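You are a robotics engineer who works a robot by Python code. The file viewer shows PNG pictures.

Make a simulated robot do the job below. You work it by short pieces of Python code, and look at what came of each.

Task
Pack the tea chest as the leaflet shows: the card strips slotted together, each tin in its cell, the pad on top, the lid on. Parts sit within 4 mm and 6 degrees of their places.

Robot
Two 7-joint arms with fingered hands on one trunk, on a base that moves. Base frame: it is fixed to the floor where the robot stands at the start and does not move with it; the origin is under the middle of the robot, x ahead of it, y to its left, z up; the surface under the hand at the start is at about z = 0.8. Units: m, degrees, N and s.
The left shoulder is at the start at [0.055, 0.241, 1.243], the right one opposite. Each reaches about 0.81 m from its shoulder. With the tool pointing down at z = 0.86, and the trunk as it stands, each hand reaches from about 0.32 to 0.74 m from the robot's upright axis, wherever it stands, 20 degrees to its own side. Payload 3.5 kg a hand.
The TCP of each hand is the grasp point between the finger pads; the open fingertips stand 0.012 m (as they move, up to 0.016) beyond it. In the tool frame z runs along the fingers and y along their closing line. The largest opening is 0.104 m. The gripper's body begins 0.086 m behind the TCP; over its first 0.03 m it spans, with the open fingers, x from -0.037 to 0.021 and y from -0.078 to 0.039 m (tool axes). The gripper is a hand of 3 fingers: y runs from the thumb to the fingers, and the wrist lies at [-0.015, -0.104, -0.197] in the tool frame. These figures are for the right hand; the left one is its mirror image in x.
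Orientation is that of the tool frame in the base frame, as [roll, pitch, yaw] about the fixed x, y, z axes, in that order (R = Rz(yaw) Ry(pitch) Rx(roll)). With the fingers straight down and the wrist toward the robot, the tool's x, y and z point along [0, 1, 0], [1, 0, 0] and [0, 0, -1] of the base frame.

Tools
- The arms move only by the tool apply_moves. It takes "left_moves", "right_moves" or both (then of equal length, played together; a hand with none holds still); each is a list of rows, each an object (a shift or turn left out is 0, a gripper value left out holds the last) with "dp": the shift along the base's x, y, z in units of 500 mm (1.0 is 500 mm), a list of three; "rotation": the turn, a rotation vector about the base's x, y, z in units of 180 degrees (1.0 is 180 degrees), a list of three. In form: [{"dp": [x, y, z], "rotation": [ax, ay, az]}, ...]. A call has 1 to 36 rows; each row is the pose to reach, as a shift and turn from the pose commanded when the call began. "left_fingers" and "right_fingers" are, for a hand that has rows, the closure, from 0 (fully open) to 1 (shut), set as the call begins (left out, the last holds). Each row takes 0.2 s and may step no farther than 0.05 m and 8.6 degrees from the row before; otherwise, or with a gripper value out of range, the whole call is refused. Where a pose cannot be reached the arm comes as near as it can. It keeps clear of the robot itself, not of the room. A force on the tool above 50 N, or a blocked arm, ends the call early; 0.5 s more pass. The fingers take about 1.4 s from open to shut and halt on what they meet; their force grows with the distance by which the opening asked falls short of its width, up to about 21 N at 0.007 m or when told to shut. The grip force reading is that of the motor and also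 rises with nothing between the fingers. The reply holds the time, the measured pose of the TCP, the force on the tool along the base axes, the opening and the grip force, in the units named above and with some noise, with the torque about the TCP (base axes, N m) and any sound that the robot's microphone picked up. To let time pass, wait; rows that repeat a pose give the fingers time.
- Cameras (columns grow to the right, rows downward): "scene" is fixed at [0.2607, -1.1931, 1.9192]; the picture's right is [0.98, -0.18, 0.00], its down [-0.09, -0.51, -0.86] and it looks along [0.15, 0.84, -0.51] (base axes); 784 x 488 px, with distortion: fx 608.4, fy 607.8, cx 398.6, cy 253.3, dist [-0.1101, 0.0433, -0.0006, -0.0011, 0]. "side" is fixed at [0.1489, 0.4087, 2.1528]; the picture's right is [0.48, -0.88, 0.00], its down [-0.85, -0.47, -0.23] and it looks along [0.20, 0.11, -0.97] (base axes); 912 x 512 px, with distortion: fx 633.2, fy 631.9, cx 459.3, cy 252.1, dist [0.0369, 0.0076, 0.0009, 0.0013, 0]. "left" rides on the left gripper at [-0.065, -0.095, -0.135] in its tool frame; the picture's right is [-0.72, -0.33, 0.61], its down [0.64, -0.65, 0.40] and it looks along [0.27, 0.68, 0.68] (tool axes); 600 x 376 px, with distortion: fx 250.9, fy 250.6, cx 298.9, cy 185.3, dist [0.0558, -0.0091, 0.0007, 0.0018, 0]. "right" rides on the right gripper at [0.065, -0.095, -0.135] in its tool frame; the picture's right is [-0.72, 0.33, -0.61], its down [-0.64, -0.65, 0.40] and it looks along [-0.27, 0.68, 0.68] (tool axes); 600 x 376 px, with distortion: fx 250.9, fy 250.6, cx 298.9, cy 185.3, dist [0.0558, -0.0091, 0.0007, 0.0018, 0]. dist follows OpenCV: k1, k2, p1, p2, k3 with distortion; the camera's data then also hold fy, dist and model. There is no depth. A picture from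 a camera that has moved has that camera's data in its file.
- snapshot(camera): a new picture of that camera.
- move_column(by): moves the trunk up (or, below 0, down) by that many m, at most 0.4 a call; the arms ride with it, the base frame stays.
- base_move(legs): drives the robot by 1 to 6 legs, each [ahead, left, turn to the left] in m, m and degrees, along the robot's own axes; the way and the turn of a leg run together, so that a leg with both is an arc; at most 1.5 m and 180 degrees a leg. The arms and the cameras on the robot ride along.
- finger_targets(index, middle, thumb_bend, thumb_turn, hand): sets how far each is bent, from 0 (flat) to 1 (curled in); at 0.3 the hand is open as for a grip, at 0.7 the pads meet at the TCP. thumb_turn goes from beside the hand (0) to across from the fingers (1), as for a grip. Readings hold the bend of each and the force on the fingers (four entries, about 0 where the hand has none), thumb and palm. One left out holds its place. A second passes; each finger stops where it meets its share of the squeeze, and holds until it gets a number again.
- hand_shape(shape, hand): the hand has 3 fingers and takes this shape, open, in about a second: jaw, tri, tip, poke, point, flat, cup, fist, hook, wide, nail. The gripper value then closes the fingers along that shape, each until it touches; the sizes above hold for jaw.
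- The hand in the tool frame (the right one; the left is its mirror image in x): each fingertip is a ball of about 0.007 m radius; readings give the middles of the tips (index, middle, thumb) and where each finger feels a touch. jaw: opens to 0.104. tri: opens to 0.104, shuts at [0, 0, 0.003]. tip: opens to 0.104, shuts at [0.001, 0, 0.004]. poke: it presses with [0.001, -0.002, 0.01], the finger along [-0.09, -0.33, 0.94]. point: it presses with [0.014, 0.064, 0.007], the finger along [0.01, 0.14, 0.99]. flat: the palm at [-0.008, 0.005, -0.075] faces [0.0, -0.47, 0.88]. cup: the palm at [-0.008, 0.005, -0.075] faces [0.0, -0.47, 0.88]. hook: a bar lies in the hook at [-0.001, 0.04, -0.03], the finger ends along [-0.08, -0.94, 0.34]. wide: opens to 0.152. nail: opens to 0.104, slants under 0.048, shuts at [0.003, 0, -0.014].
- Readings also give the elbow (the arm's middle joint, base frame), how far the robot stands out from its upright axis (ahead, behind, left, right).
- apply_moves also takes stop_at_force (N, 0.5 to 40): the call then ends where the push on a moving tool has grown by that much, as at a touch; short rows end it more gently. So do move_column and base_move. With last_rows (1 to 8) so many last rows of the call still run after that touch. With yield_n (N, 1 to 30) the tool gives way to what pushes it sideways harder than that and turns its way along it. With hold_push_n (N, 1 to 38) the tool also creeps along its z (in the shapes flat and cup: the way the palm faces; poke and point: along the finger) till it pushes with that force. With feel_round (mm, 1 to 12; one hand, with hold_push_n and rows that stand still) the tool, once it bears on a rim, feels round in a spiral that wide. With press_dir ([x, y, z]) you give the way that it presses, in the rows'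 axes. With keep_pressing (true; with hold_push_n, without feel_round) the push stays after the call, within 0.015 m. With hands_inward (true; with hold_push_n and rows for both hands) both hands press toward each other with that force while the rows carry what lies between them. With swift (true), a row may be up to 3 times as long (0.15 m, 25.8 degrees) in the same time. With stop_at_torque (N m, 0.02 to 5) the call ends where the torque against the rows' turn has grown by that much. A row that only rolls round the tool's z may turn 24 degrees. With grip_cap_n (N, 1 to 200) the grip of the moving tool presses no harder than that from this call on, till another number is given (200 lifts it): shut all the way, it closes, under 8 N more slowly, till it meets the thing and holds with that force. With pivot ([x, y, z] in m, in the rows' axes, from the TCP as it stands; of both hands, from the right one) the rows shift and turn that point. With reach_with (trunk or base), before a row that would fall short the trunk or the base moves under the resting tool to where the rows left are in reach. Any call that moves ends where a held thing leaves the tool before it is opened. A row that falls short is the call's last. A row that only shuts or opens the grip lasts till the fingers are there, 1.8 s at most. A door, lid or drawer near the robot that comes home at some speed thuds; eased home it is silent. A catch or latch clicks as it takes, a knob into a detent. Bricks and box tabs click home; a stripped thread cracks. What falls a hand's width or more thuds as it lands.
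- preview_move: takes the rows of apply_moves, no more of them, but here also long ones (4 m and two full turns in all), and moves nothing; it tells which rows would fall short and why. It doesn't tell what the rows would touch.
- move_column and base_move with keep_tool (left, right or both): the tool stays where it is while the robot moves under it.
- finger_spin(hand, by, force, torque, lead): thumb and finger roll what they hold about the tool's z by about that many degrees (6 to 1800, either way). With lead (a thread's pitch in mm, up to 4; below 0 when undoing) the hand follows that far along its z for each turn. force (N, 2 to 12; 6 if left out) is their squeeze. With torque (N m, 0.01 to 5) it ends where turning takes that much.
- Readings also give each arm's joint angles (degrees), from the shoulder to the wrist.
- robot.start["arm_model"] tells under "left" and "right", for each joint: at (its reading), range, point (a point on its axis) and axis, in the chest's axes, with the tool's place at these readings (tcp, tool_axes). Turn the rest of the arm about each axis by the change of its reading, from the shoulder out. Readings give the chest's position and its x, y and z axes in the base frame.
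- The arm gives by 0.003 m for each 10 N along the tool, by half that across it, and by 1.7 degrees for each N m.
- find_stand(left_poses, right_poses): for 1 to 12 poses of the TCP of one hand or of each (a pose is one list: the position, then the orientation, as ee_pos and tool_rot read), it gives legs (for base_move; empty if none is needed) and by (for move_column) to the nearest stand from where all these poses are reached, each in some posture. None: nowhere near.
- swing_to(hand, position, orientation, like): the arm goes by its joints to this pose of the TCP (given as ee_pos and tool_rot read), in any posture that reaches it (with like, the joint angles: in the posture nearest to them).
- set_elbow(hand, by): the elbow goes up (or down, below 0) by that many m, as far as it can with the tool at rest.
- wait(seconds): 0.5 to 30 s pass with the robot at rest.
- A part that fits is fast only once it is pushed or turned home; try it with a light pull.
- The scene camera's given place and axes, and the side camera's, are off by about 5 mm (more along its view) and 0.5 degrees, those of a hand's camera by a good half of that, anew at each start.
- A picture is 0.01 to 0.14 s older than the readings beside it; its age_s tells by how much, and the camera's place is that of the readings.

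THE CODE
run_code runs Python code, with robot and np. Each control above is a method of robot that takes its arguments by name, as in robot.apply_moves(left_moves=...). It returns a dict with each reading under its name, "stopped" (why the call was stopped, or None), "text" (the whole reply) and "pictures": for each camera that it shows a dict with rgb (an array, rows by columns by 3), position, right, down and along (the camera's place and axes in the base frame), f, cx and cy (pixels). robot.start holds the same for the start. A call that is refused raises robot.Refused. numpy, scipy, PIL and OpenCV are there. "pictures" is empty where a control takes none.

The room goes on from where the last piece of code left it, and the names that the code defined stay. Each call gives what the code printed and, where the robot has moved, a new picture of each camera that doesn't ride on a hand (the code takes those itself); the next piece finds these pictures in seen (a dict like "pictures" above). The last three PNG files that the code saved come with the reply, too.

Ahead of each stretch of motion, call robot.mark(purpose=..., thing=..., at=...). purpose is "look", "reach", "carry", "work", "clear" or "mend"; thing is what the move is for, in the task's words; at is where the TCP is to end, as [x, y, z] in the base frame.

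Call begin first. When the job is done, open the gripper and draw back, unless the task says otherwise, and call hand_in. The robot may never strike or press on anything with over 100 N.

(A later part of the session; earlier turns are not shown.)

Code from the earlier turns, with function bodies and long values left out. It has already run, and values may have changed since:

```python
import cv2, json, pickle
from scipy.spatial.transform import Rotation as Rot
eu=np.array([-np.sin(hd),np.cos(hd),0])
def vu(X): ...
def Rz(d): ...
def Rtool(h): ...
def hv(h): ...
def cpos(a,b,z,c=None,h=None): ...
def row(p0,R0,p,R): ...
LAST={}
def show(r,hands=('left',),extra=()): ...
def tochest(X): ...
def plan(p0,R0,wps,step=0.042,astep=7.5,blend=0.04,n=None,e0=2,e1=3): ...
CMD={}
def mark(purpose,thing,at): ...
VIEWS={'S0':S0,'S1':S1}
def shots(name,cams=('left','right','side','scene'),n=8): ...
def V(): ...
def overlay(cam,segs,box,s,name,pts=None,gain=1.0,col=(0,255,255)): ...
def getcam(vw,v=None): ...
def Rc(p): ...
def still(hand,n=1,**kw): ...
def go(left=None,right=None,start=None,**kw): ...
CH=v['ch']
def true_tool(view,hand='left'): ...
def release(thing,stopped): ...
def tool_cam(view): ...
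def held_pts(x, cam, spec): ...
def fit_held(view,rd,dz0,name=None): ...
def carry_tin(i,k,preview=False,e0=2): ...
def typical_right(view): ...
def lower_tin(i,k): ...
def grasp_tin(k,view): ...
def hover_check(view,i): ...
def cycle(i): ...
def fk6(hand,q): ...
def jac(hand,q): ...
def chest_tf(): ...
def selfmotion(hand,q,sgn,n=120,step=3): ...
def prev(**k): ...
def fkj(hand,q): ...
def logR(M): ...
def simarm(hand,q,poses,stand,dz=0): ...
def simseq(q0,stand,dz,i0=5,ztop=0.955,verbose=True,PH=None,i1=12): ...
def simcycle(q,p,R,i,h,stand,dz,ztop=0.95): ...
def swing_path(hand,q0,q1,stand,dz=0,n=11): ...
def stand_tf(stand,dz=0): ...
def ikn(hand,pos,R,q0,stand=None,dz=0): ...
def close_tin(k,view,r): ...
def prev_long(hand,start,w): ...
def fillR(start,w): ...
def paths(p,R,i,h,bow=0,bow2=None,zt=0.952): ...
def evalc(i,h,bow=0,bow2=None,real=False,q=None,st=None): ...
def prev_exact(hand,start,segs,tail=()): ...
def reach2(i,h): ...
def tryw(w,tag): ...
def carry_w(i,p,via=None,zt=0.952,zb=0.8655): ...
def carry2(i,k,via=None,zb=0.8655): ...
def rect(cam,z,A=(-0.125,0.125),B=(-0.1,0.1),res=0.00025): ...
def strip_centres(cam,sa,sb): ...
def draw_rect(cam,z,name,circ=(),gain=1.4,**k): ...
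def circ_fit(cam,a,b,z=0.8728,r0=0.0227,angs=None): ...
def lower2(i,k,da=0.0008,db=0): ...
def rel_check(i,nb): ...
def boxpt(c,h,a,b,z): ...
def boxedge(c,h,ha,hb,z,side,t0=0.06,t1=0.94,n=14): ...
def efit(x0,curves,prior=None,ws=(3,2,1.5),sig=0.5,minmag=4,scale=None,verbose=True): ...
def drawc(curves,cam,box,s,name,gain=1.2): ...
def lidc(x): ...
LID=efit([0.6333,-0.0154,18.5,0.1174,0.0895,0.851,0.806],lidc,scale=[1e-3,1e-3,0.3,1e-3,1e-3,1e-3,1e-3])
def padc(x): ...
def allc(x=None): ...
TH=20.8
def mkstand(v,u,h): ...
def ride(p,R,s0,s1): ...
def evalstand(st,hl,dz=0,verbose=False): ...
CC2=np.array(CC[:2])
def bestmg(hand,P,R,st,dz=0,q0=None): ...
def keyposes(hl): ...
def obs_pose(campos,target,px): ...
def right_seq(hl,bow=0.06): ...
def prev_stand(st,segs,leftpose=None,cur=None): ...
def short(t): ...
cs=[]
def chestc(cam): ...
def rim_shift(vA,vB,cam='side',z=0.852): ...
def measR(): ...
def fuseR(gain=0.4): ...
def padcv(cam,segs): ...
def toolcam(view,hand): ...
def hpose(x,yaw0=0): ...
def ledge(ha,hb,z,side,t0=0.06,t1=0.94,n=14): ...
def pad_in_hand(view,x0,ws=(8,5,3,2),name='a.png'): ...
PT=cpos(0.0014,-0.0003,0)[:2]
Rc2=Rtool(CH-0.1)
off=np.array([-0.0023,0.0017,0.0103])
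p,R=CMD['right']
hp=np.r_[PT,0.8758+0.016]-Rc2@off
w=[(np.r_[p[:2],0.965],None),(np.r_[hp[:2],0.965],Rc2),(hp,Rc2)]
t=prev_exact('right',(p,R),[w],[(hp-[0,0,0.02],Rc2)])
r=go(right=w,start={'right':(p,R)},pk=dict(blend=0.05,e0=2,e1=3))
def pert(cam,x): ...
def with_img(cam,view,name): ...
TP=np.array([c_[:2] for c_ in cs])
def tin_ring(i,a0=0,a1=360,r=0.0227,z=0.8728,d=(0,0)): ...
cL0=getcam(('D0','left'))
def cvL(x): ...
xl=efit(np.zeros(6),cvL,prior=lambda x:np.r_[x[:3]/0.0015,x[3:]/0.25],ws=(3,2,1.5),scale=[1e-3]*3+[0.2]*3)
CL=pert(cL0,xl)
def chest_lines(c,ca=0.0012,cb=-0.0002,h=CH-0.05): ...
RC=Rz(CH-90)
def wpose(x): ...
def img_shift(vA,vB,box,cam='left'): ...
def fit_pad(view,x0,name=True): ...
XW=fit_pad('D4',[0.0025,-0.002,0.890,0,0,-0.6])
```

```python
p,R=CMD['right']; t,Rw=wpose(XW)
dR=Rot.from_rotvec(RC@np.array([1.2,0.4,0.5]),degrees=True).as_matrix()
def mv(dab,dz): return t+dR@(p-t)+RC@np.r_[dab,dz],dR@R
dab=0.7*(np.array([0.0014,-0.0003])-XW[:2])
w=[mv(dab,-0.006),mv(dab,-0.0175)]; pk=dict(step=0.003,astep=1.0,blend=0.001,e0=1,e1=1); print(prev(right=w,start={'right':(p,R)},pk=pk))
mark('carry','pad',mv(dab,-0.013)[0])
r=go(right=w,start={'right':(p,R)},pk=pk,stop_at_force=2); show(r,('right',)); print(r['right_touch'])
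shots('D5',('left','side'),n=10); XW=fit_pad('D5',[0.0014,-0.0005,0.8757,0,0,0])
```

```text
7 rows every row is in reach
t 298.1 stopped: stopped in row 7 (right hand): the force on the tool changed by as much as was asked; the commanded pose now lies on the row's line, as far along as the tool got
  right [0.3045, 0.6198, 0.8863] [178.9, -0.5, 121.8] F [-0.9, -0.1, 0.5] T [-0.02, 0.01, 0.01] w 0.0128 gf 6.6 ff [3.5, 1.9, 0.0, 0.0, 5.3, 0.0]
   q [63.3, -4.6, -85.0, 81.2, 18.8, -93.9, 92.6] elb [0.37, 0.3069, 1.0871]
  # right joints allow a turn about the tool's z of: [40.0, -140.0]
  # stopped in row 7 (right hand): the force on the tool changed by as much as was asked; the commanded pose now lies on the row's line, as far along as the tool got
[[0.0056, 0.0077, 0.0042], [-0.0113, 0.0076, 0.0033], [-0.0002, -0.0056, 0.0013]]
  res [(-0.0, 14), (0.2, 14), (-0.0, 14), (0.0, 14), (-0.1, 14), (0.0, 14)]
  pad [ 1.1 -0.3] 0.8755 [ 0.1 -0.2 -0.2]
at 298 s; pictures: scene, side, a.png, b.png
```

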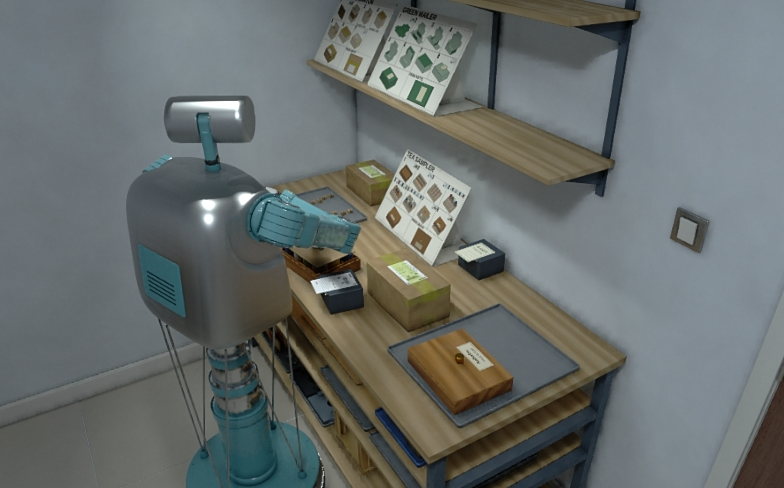

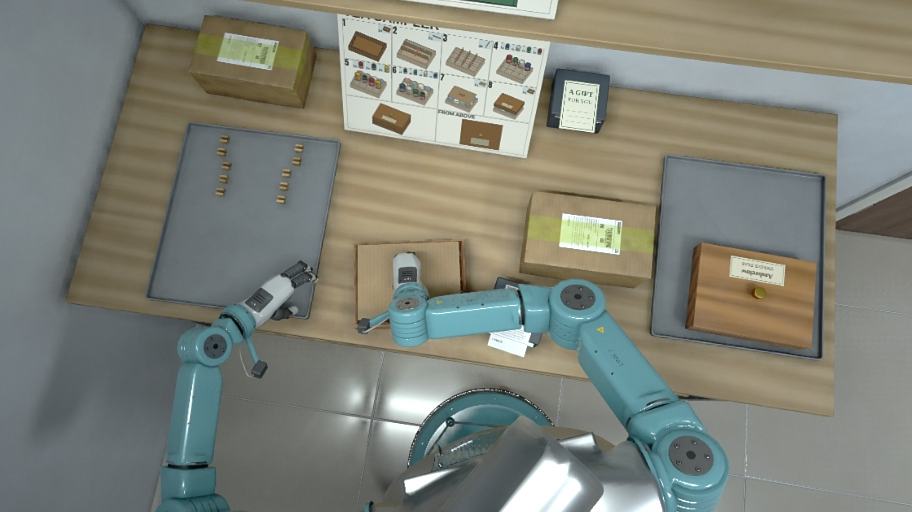

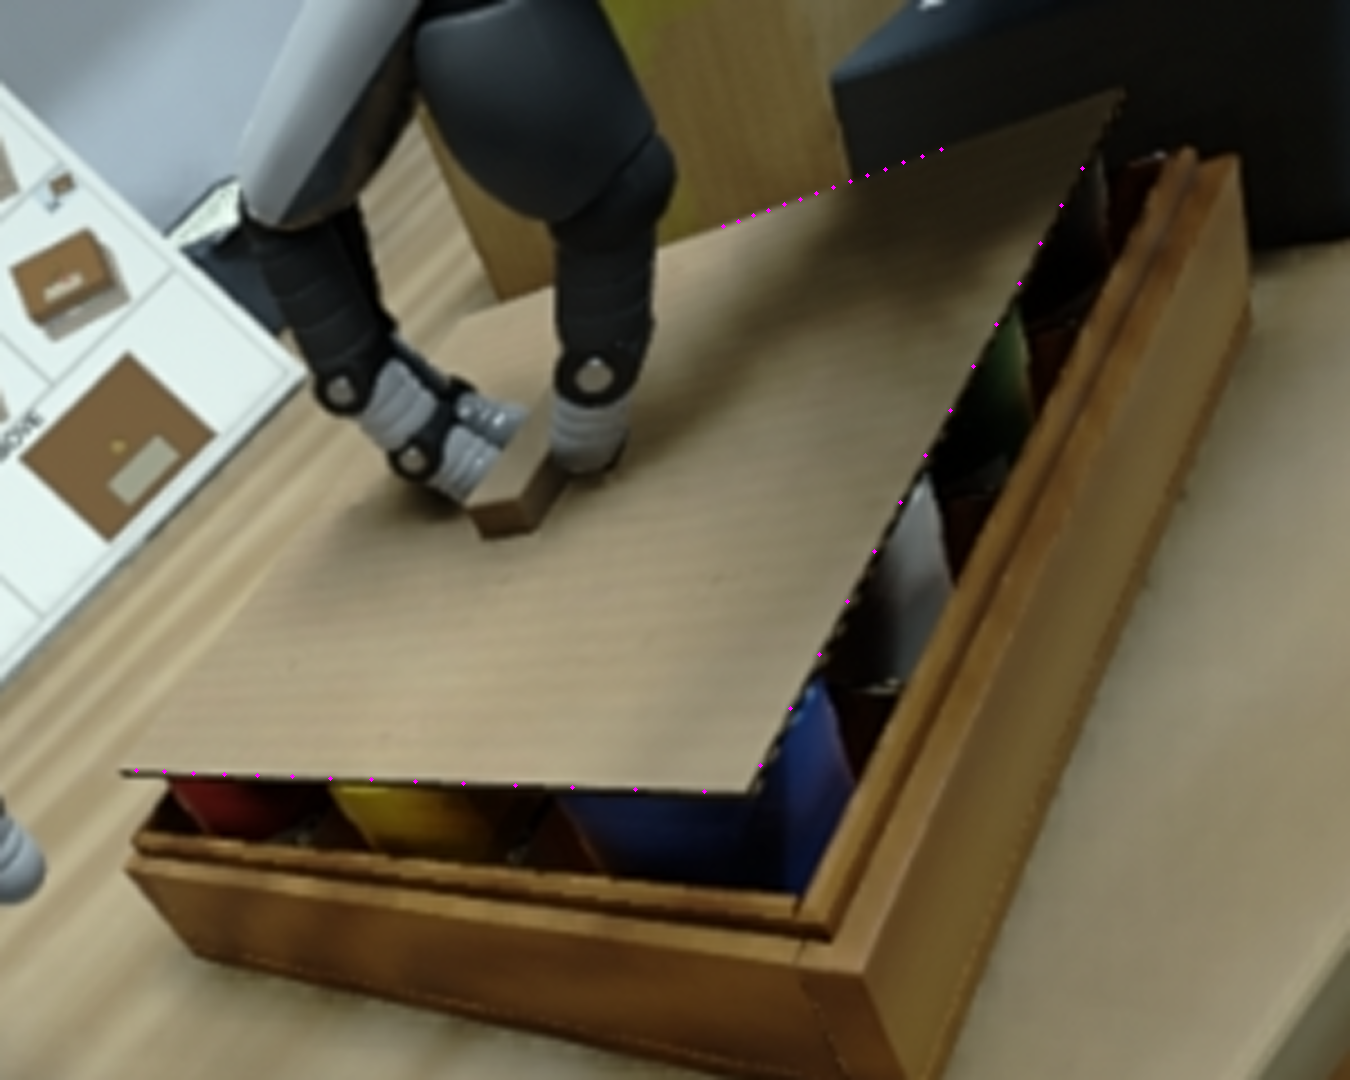

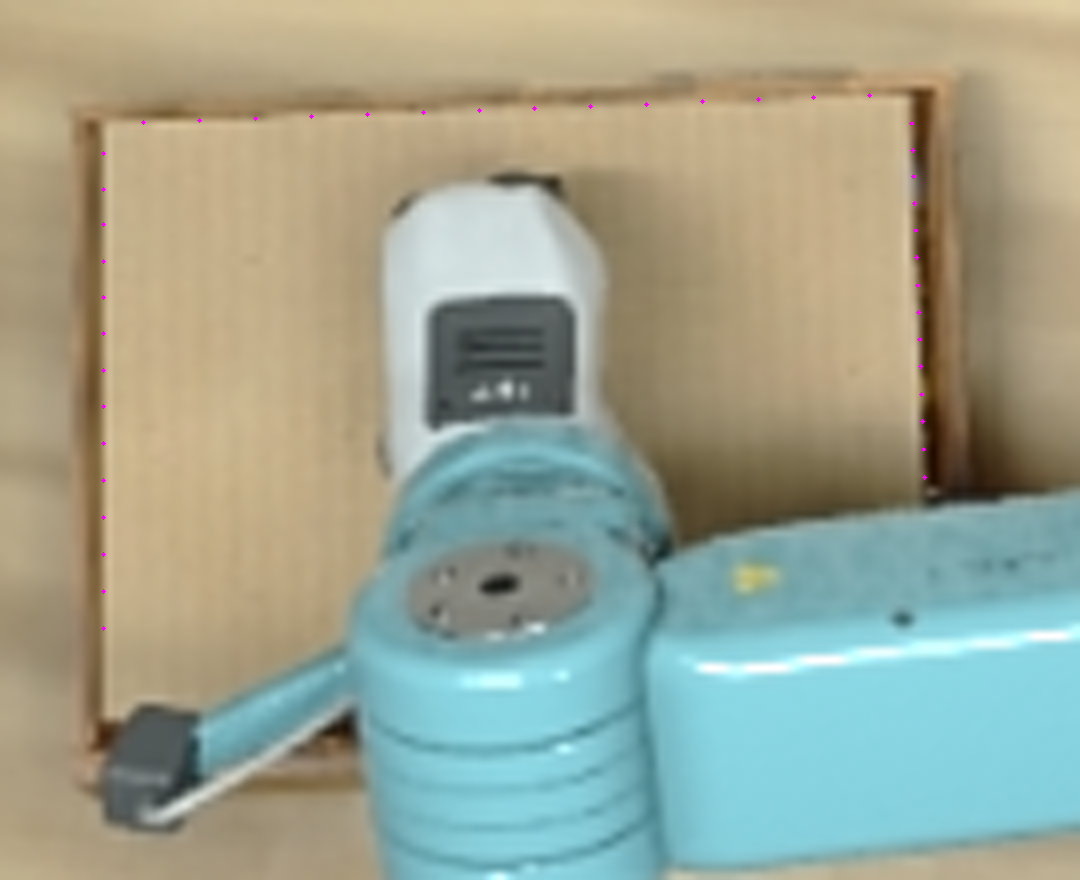

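```python
HL=-32; gK=np.r_[LID[:2],0.8648]+hv(HL+90)*0.0023-hv(HL)*0.001; Rl=Rtool(HL)
mark('clear','pad',measR()[0]+[0,0,0.06])
r=still('right',1,right_fingers=0.80); show(r,('right',)); print(r['right_touch'])
p,R=measR(); Cw=np.r_[CC2,0]; Lw=np.r_[LID[:2],0]
def lid_carry(p,off=np.zeros(3),dh=0,zend=0.938):
    M=(Lw+Cw)/2+hv(TH)*0.06+[0,0,1.005]; R2=Rtool(HL+192.65+dh); e=cpos(0.0012,-0.0002,zend)-R2@off
    return [(np.r_[p[:2],0.995],None),(M,Rtool(HL+100)),(np.r_[e[:2],1.0]-eu*0.03,Rtool(HL+190+dh)),(np.r_[e[:2],0.975],R2),(e,R2)]
w=[(p+[0,0,0.02],None),(np.r_[p[:2],0.955],None),((Lw+Cw)/2+hv(TH)*0.05+[0,0,0.962],Rtool(0)),(np.r_[gK[:2],0.955],Rl),(np.r_[gK[:2],0.897],Rl)]
t=prev_exact('right',(p,R),[w],[(gK,Rl)]+fillR((gK,Rl),lid_carry(gK))); print(t)
t1=prev_exact('right',(p,R),[w]); print(t1,len(plan(p,R,w,blend=0.03)))
```

```text
t 299.2 stopped: None
  right [0.3044, 0.6199, 0.8863] [178.9, -0.5, 121.8] F [0.6, 0.6, -0.2] T [0.0, -0.03, -0.03] w 0.0198 gf 0.1 ff [0.1, 0.0, 0.1, 0.0, 0.7, 0.0]
   q [63.3, -4.6, -85.0, 81.2, 18.8, -93.9, 92.6] elb [0.37, 0.3069, 1.0871]
  # right joints allow a turn about the tool's z of: [40.0, -140.0]
[None, None, [0.0045, -0.0188, 0.0119]]
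every row is in reach
every row is in reach 22
at 299 s; pictures: scene, side
```

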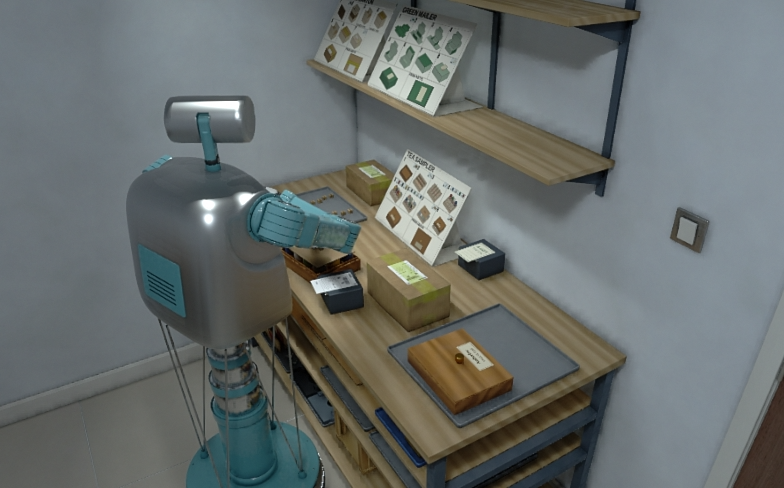

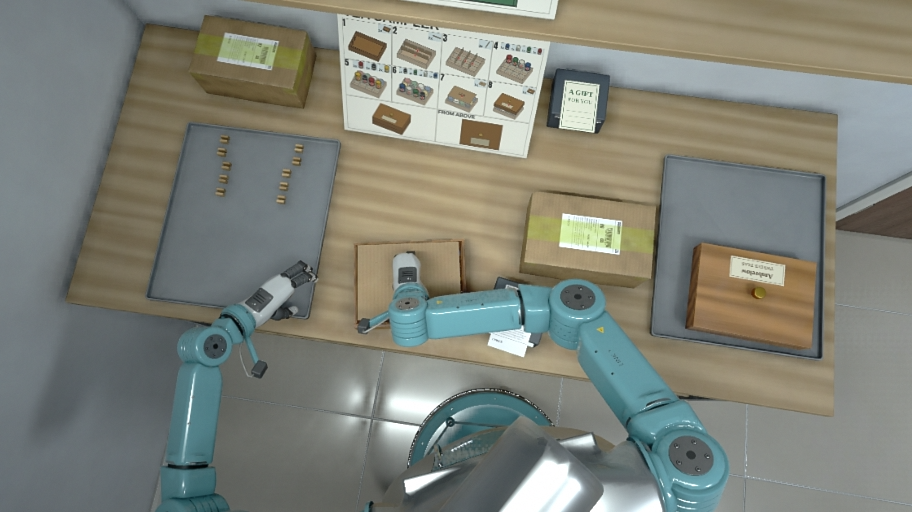

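```python
shots('D6',('left','side'),n=8); XW=fit_pad('D6',XW)
assert np.abs(XW[:2]-[0.0013,-0.0003]).max()<0.002
w[-1]=(np.r_[gK[:2],0.905],Rl)
mark('reach','lid',gK)
r=go(right=w,start={'right':(p,R)},pk=dict(blend=0.03)); show(r,('right',)); fuseR()
shots('E1',n=10); XW=fit_pad('E1',XW)
c=getcam(('E1','right'))
cur=[(c,boxedge(LID[:2],LID[2],LID[3],LID[4],LID[5],s_)) for s_ in 'FBLR']+[(c,np.array([np.r_[LID[:2]+0.012*hv(t)[:2],z] for t in range(0,360,20)])) for z in(0.873,0.851)]
drawc(cur,c,(0,0,600,376),2.2,'c.png');
```

```text
res [(-0.0, 14), (0.2, 14), (-0.0, 14), (-0.0, 14), (-0.1, 14), (0.0, 14)]
  pad [ 1.1 -0.4] 0.8755 [ 0.2 -0.2 -0.1]
t 304.1 stopped: None
  right [0.635, -0.0094, 0.9084] [179.9, 0.1, 57.9] F [0.5, 0.5, 0.5] T [-0.04, -0.03, 0.02] w 0.0217 gf 0.0 ff [0.0, 0.1, 0.0, 0.1, 0.0, 0.1]
   q [61.5, 103.0, -91.3, 115.7, 38.4, -63.1, 112.1] elb [0.3895, -0.1459, 1.2677]
  # right joints allow a turn about the tool's z of: [100.0, -170.0]
   meas-cmd mm [1.7 2.2 2.8] rot [-0.2 -0.1  0.1]
  res [(0.0, 14), (0.3, 14), (-0.0, 14), (0.0, 14), (-0.1, 14), (-0.0, 14)]
  pad [ 1.1 -0.5] 0.8755 [ 0.2 -0.3 -0.2]
at 304 s; pictures: scene, side, a.png, b.png, c.png
```

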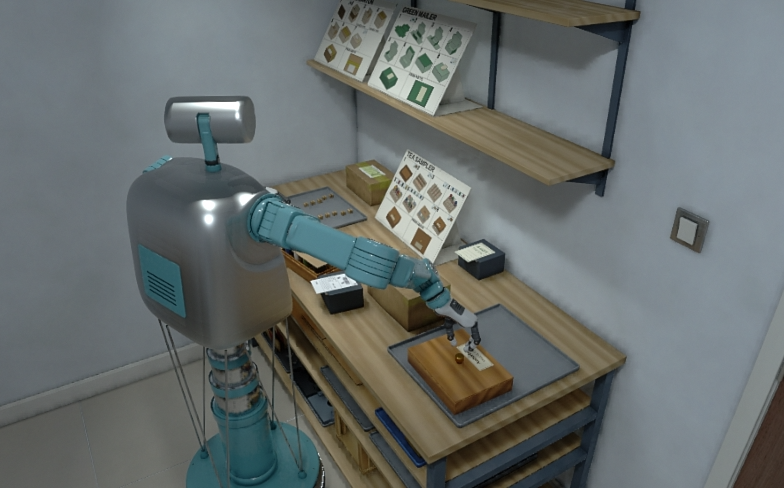

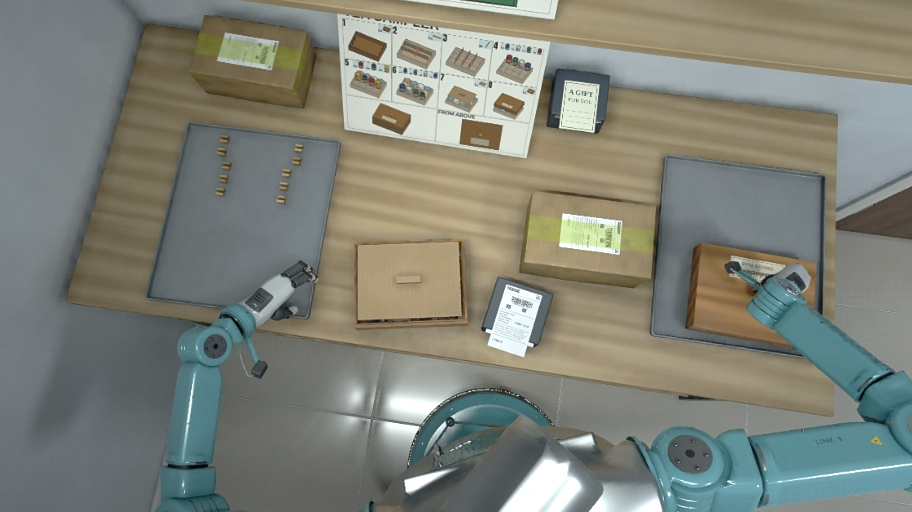

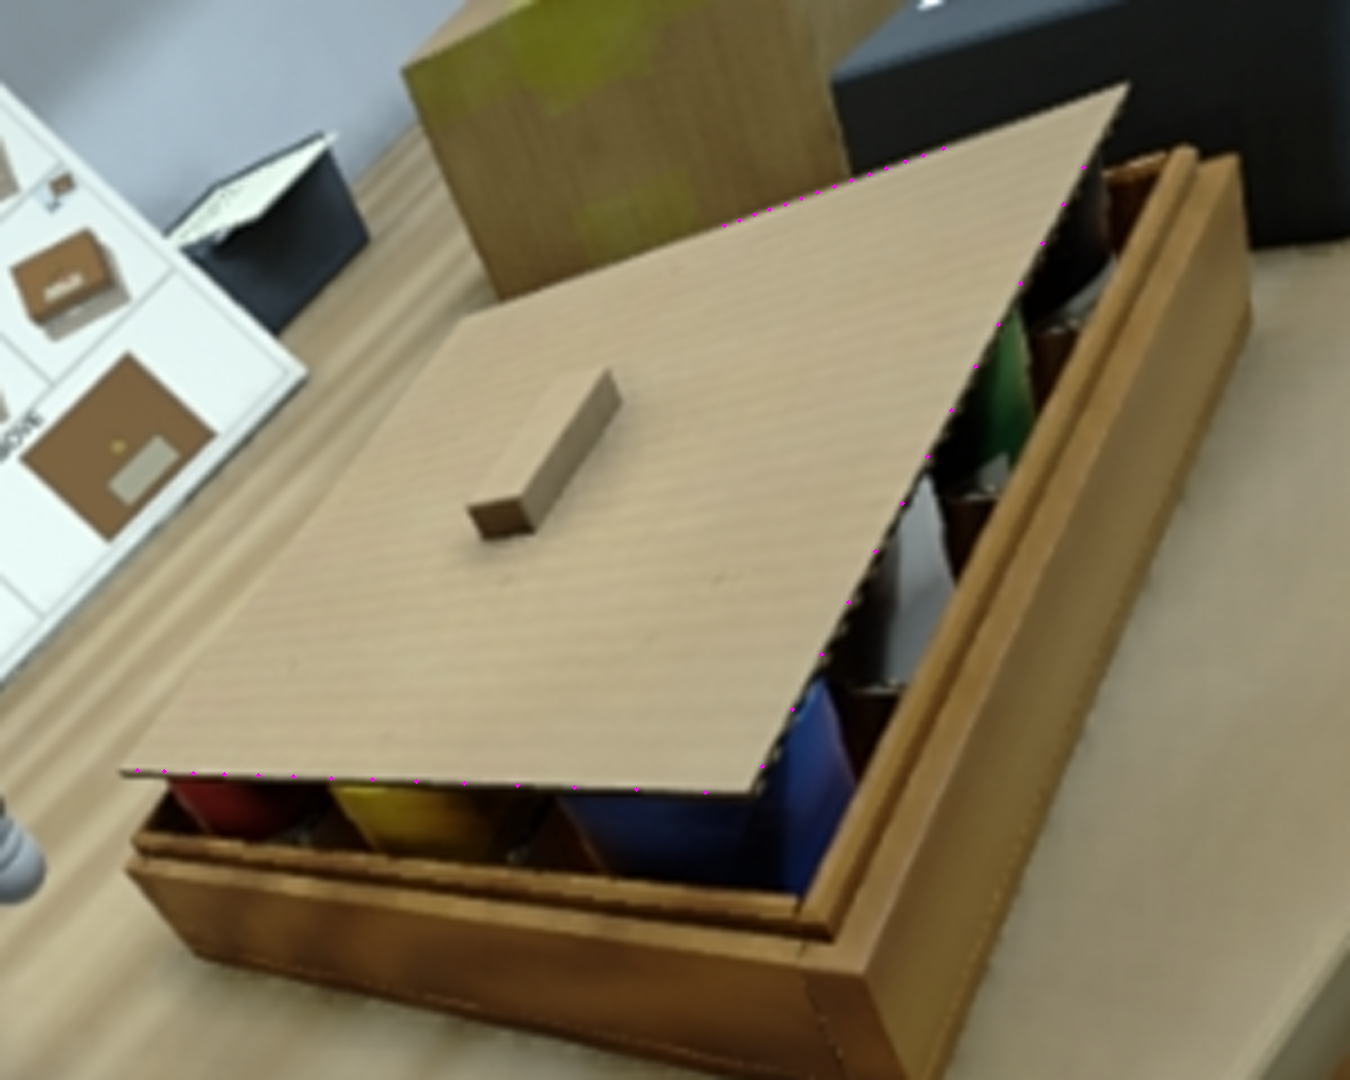

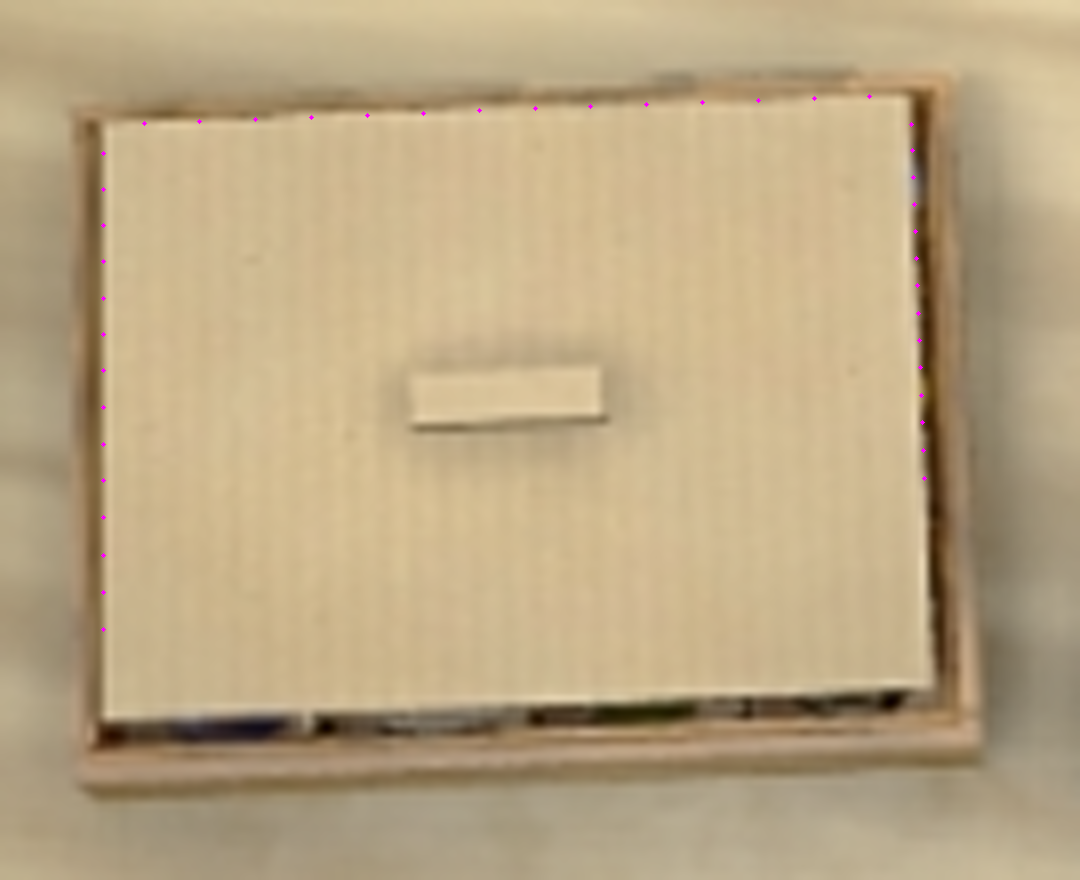

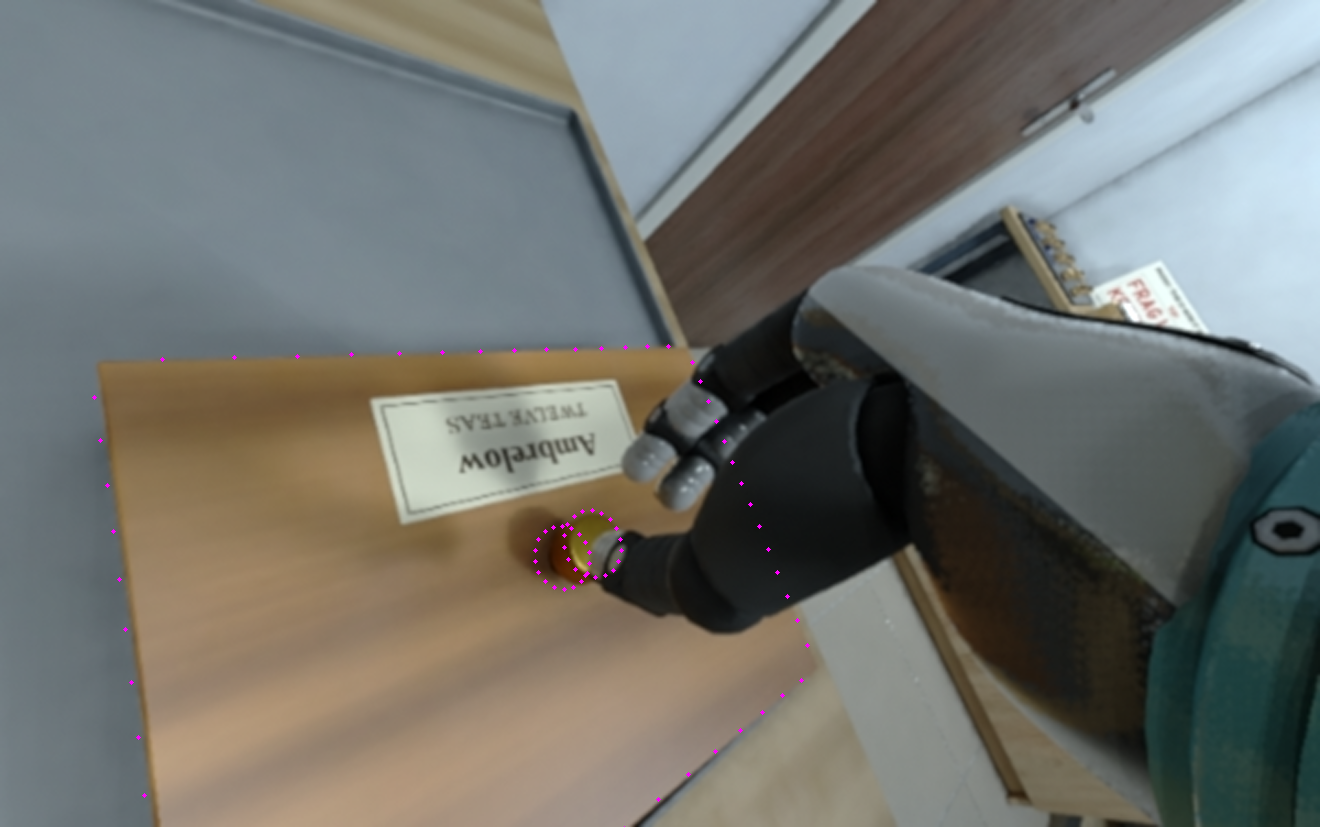

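```python
LSEG=[('L',0.35,0.95),('B',0.04,0.92),('F',0.6,0.93)]
cvx=lambda x:[(c,boxedge(x[:2],x[2],0.1176,0.0898,x[3],s_,a,b)) for s_,a,b in LSEG]
x=efit([*LID[:3],0.8508],cvx,prior=lambda x:np.r_[(x[3]-0.8508)/0.001],ws=(4,2.5,1.5),scale=[1e-3,1e-3,0.3,1e-3]); print(x.round(4),LID.round(4)); XL1=x
pt,Rt=true_tool('E1','right'); print('lid in tool',(Rt.T@(np.r_[x[:2],x[3]]-pt)).round(4))
kn=lambda r_,z:np.array([np.r_[x[:2]+r_*hv(t)[:2],z] for t in range(0,360,20)])
drawc([(c,kn(0.012,0.873)),(c,kn(0.012,0.859))],c,(225,215,305,285),12,'a.png',gain=1.5); overlay(c,[],(225,215,305,285),12,'b.png',gain=1.8)
overlay(getcam(('F0','scene')),[],(445,345,475,372),30,'c.png',gain=1.8);
```

```text
res [(-0.2, 13), (-0.1, 14), (0.1, 14)]
[ 0.6326 -0.0161 18.8284  0.8512] [ 0.6325 -0.0144 18.6615  0.1176  0.0898  0.8508  0.8034]
lid in tool [-0.0059  0.0017  0.0561]
at 304 s; pictures: a.png, b.png, c.png
```

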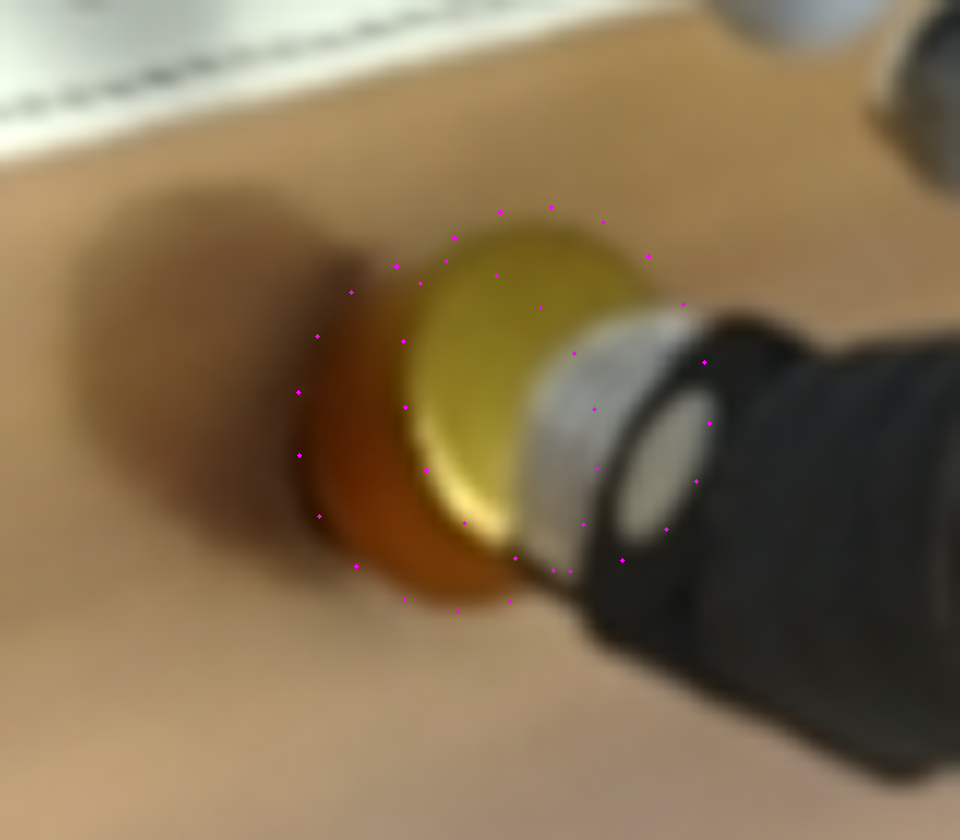

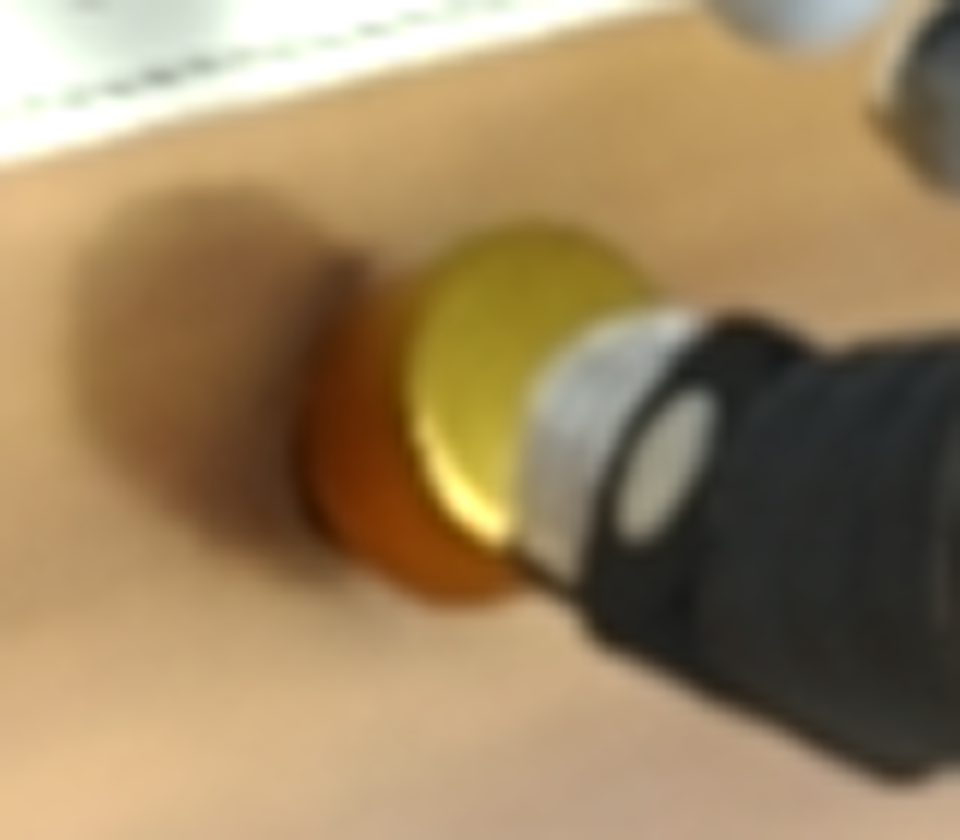

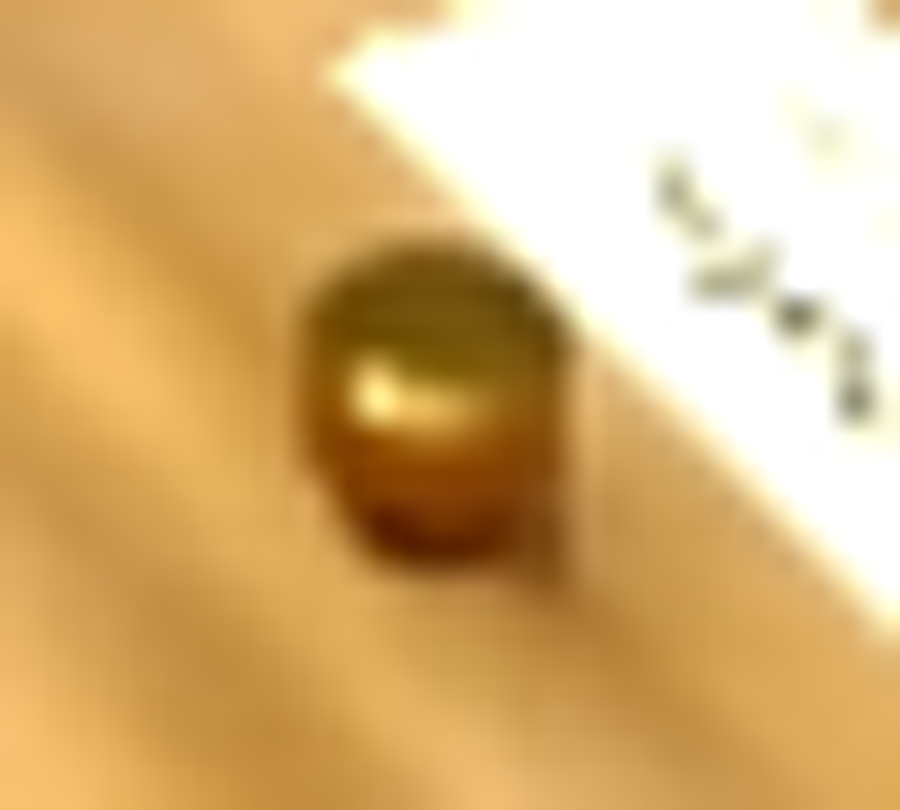

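```python
m,Rm=measR(); bias=m-pt; print('bias',(bias*1000).round(1))
gK=np.r_[x[:2],0.8675]+hv(HL+90)*0.0023-hv(HL)*0.001+bias*0.5
p,R=CMD['right']; w=[(np.r_[gK[:2],0.893],Rl),(gK,Rl)]; pk=dict(step=0.008,blend=0.003,e0=2,e1=2)
t=prev_exact('right',(p,R),[w,lid_carry(gK)],[]); print(t,len(plan(p,R,w,**pk))); assert 'every row' in t
mark('reach','lid',gK)
r=go(right=w,start={'right':(p,R)},pk=pk,right_fingers=0.57); show(r,('right',)); m,Rm=fuseR(); print(r['right_fingertips'],((m-gK)*1000).round(1))
shots('E2',('right',),n=8); c=getcam(('E2','right')); LSEG=[('L',0.45,0.95),('B',0.04,0.92),('F',0.65,0.9)]
x=efit(XL1,cvx,prior=lambda x:np.r_[(x[3]-0.8508)/0.001],ws=(4,2.5,1.5),scale=[1e-3,1e-3,0.3,1e-3]); print(x.round(4))
pt,Rt=true_tool('E2','right'); print('lid in tool',(Rt.T@(np.r_[x[:2],x[3]]-pt)).round(4))
drawc(cvx(x)+[(c,kn(0.012,0.872))],c,(0,0,600,376),2.2,'a.png');
```

```text
bias [0.4 0.3 0.6]
right hand would fall short: row 32, 33, 34, 35, 36 (row 32: joint 2, 6, 7 at its end (1 is at the shoulder); short by 0.01 m and 133.0 degrees; another posture of the arm reaches the last pose; with reach_with the robot looks for a place from which the rows are in reach) 7
Traceback (most recent call last):
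  File "code190", line 4, in <module>
    t=prev_exact('right',(p,R),[w,lid_carry(gK)],[]); print(t,len(plan(p,R,w,**pk))); assert 'every row' in t
                                                                                             ^^^^^^^^^^^^^^^^
AssertionError
at 304 s; pictures: scene, side
```

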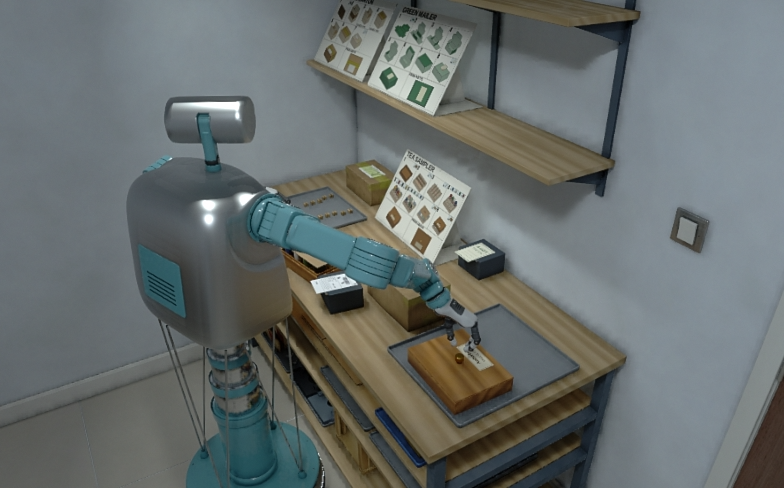

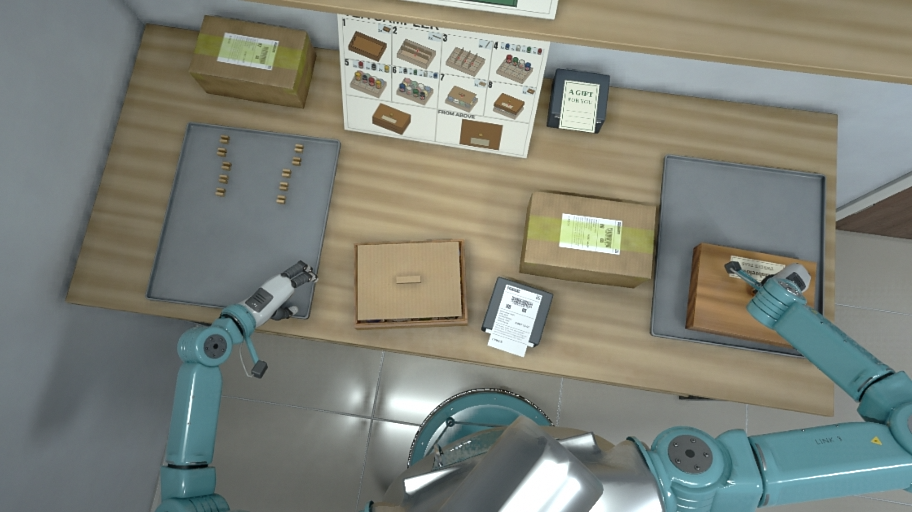

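```python
def unwrap_rows(rows):
    last=np.zeros(3)
    for r_ in rows:
        v=np.array(r_['rotation']); n=np.linalg.norm(v)
        if n>1e-6:
            alt=v-2*v/n
            if np.linalg.norm(alt-last)<np.linalg.norm(v-last): v=alt
        r_['rotation']=[float(a) for a in v]; last=v
    return rows
def prev_exact(hand,start,segs,tail=(),blend=0.03):
    poses=[]; s=start
    for w_ in segs:
        pl=plan(*s,w_,blend=blend); poses+=pl; s=pl[-1]
    poses+=list(tail)
    if len(poses)>36:
        idx=np.unique(np.round(np.linspace(0,len(poses)-2,35)).astype(int)); poses=[poses[j] for j in idx]+[poses[-1]]
    return robot.preview_move(**{hand+'_moves':unwrap_rows([row(*start,p_,R_) for p_,R_ in poses])})['text'].split('\n')[0]
lc=lid_carry(gK); print(prev_exact('right',(p,R),[w,lc],[(lc[-1][0]-[0,0,0.03],lc[-1][1])]))
o=simarm('right',LAST['right_joint angles'],plan(p,R,w+lc,blend=0.03),None)
for (q,e,er),(P,_) in list(zip(o,plan(p,R,w+lc,blend=0.03)))[::3]: print(vu(P).round(3),q.round(0),vu(e).round(2),round(er,3))
```

```text
every row is in reach
[ 0.587 -0.237  0.89 ] [ 60. 101. -94. 114.  36. -61. 115.] [ 0.32 -0.27  1.26] 0.0
[ 0.587 -0.235  0.981] [ 65. 110. -82. 121.  48. -70. 102.] [ 0.28 -0.28  1.29] 0.0
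[ 0.591 -0.167  0.997] [ 66. 110. -79. 130.  47. -66.  91.] [ 0.28 -0.28  1.29] 0.0
[ 0.595 -0.087  0.999] [ 65. 106. -76. 135.  47. -61.  78.] [ 0.3  -0.28  1.28] 0.0
[ 0.6   -0.008  1.001] [ 65.  98. -73. 135.  51. -56.  61.] [ 0.34 -0.27  1.26] 0.0
[0.604 0.072 1.004] [ 67.  86. -70. 131.  60. -55.  40.] [ 0.39 -0.24  1.23] 0.0
[0.596 0.152 1.004] [ 70.  72. -70. 125.  70. -55.  19.] [ 0.44 -0.2   1.2 ] 0.0
[0.571 0.233 1.003] [ 73.  57. -71. 117.  79. -58.  -0.] [ 0.49 -0.14  1.18] 0.0
[0.546 0.314 1.002] [ 76.  40. -73. 104.  89. -63. -22.] [ 0.52 -0.06  1.17] 0.0
[0.521 0.394 1.001] [ 79.  21. -74.  84.  99. -71. -45.] [0.53 0.05 1.17] 0.0
[0.507 0.466 0.973] [ 79.   0. -75.  56. 102. -78. -68.] [0.5  0.15 1.17] 0.0
at 304 s; pictures: scene, side
```

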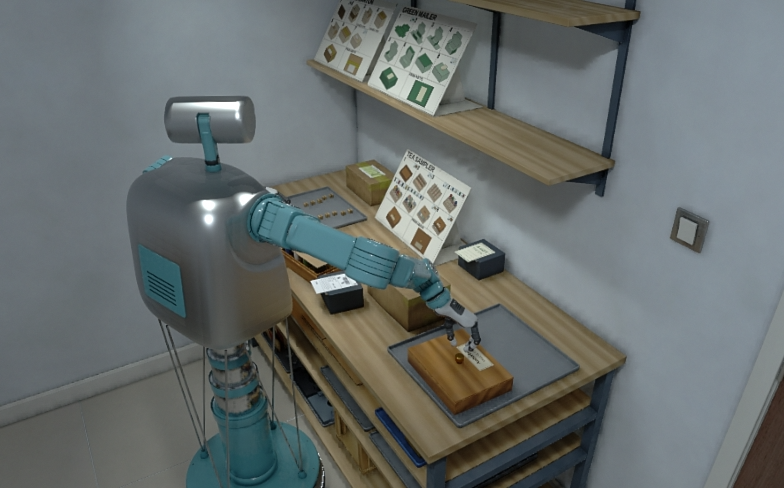

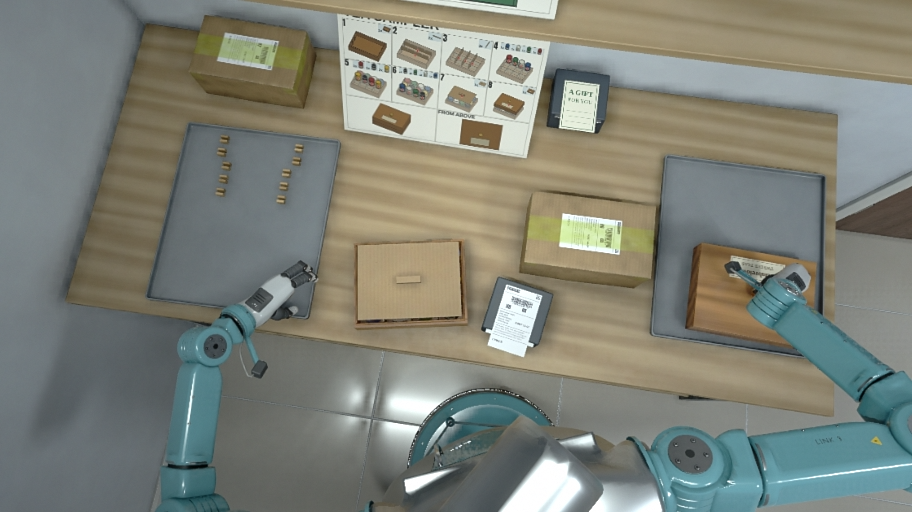

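```python
mark('reach','lid',gK)
r=go(right=w,start={'right':(p,R)},pk=pk,right_fingers=0.57); show(r,('right',)); m,Rm=fuseR(); print(r['right_fingertips'],((m-gK)*1000).round(1))
shots('E2',('right',),n=8); c=getcam(('E2','right')); LSEG=[('L',0.45,0.95),('B',0.04,0.92),('F',0.65,0.9)]
x=efit(XL1,cvx,prior=lambda x:np.r_[(x[3]-0.8508)/0.001],ws=(4,2.5,1.5),scale=[1e-3,1e-3,0.3,1e-3]); print(x.round(4))
pt,Rt=true_tool('E2','right'); print('lid in tool',(Rt.T@(np.r_[x[:2],x[3]]-pt)).round(4))
drawc(cvx(x)+[(c,kn(0.012,0.872))],c,(0,0,600,376),2.2,'a.png');
```

```text
t 305.7 stopped: None
  right [0.6331, -0.0146, 0.8688] [179.9, 0.1, 57.9] F [-0.3, 0.2, 0.2] T [-0.01, -0.02, 0.03] w 0.0443 gf 0.0 ff [0.1, 0.0, 0.1, 0.0, 0.0, 0.1]
   q [58.6, 98.8, -95.5, 111.2, 33.4, -58.9, 118.1] elb [0.406, -0.133, 1.2529]
  # right joints allow a turn about the tool's z of: [100.0, -360.0]
   meas-cmd mm [-0.  -1.5  0.5] rot [-0.1  0.1  0.2]
[[0.0053, 0.0292, 0.0038], [-0.0109, 0.0303, 0.004], [0.0001, -0.0301, 0.0021]] [-0.  -1.5  0.5]
  res [(0.0, 14), (-0.0, 14), (0.0, 14)]
[ 0.632  -0.0164 18.547   0.8513]
lid in tool [-0.0015 -0.0005  0.0163]
at 306 s; pictures: scene, side, a.png
```

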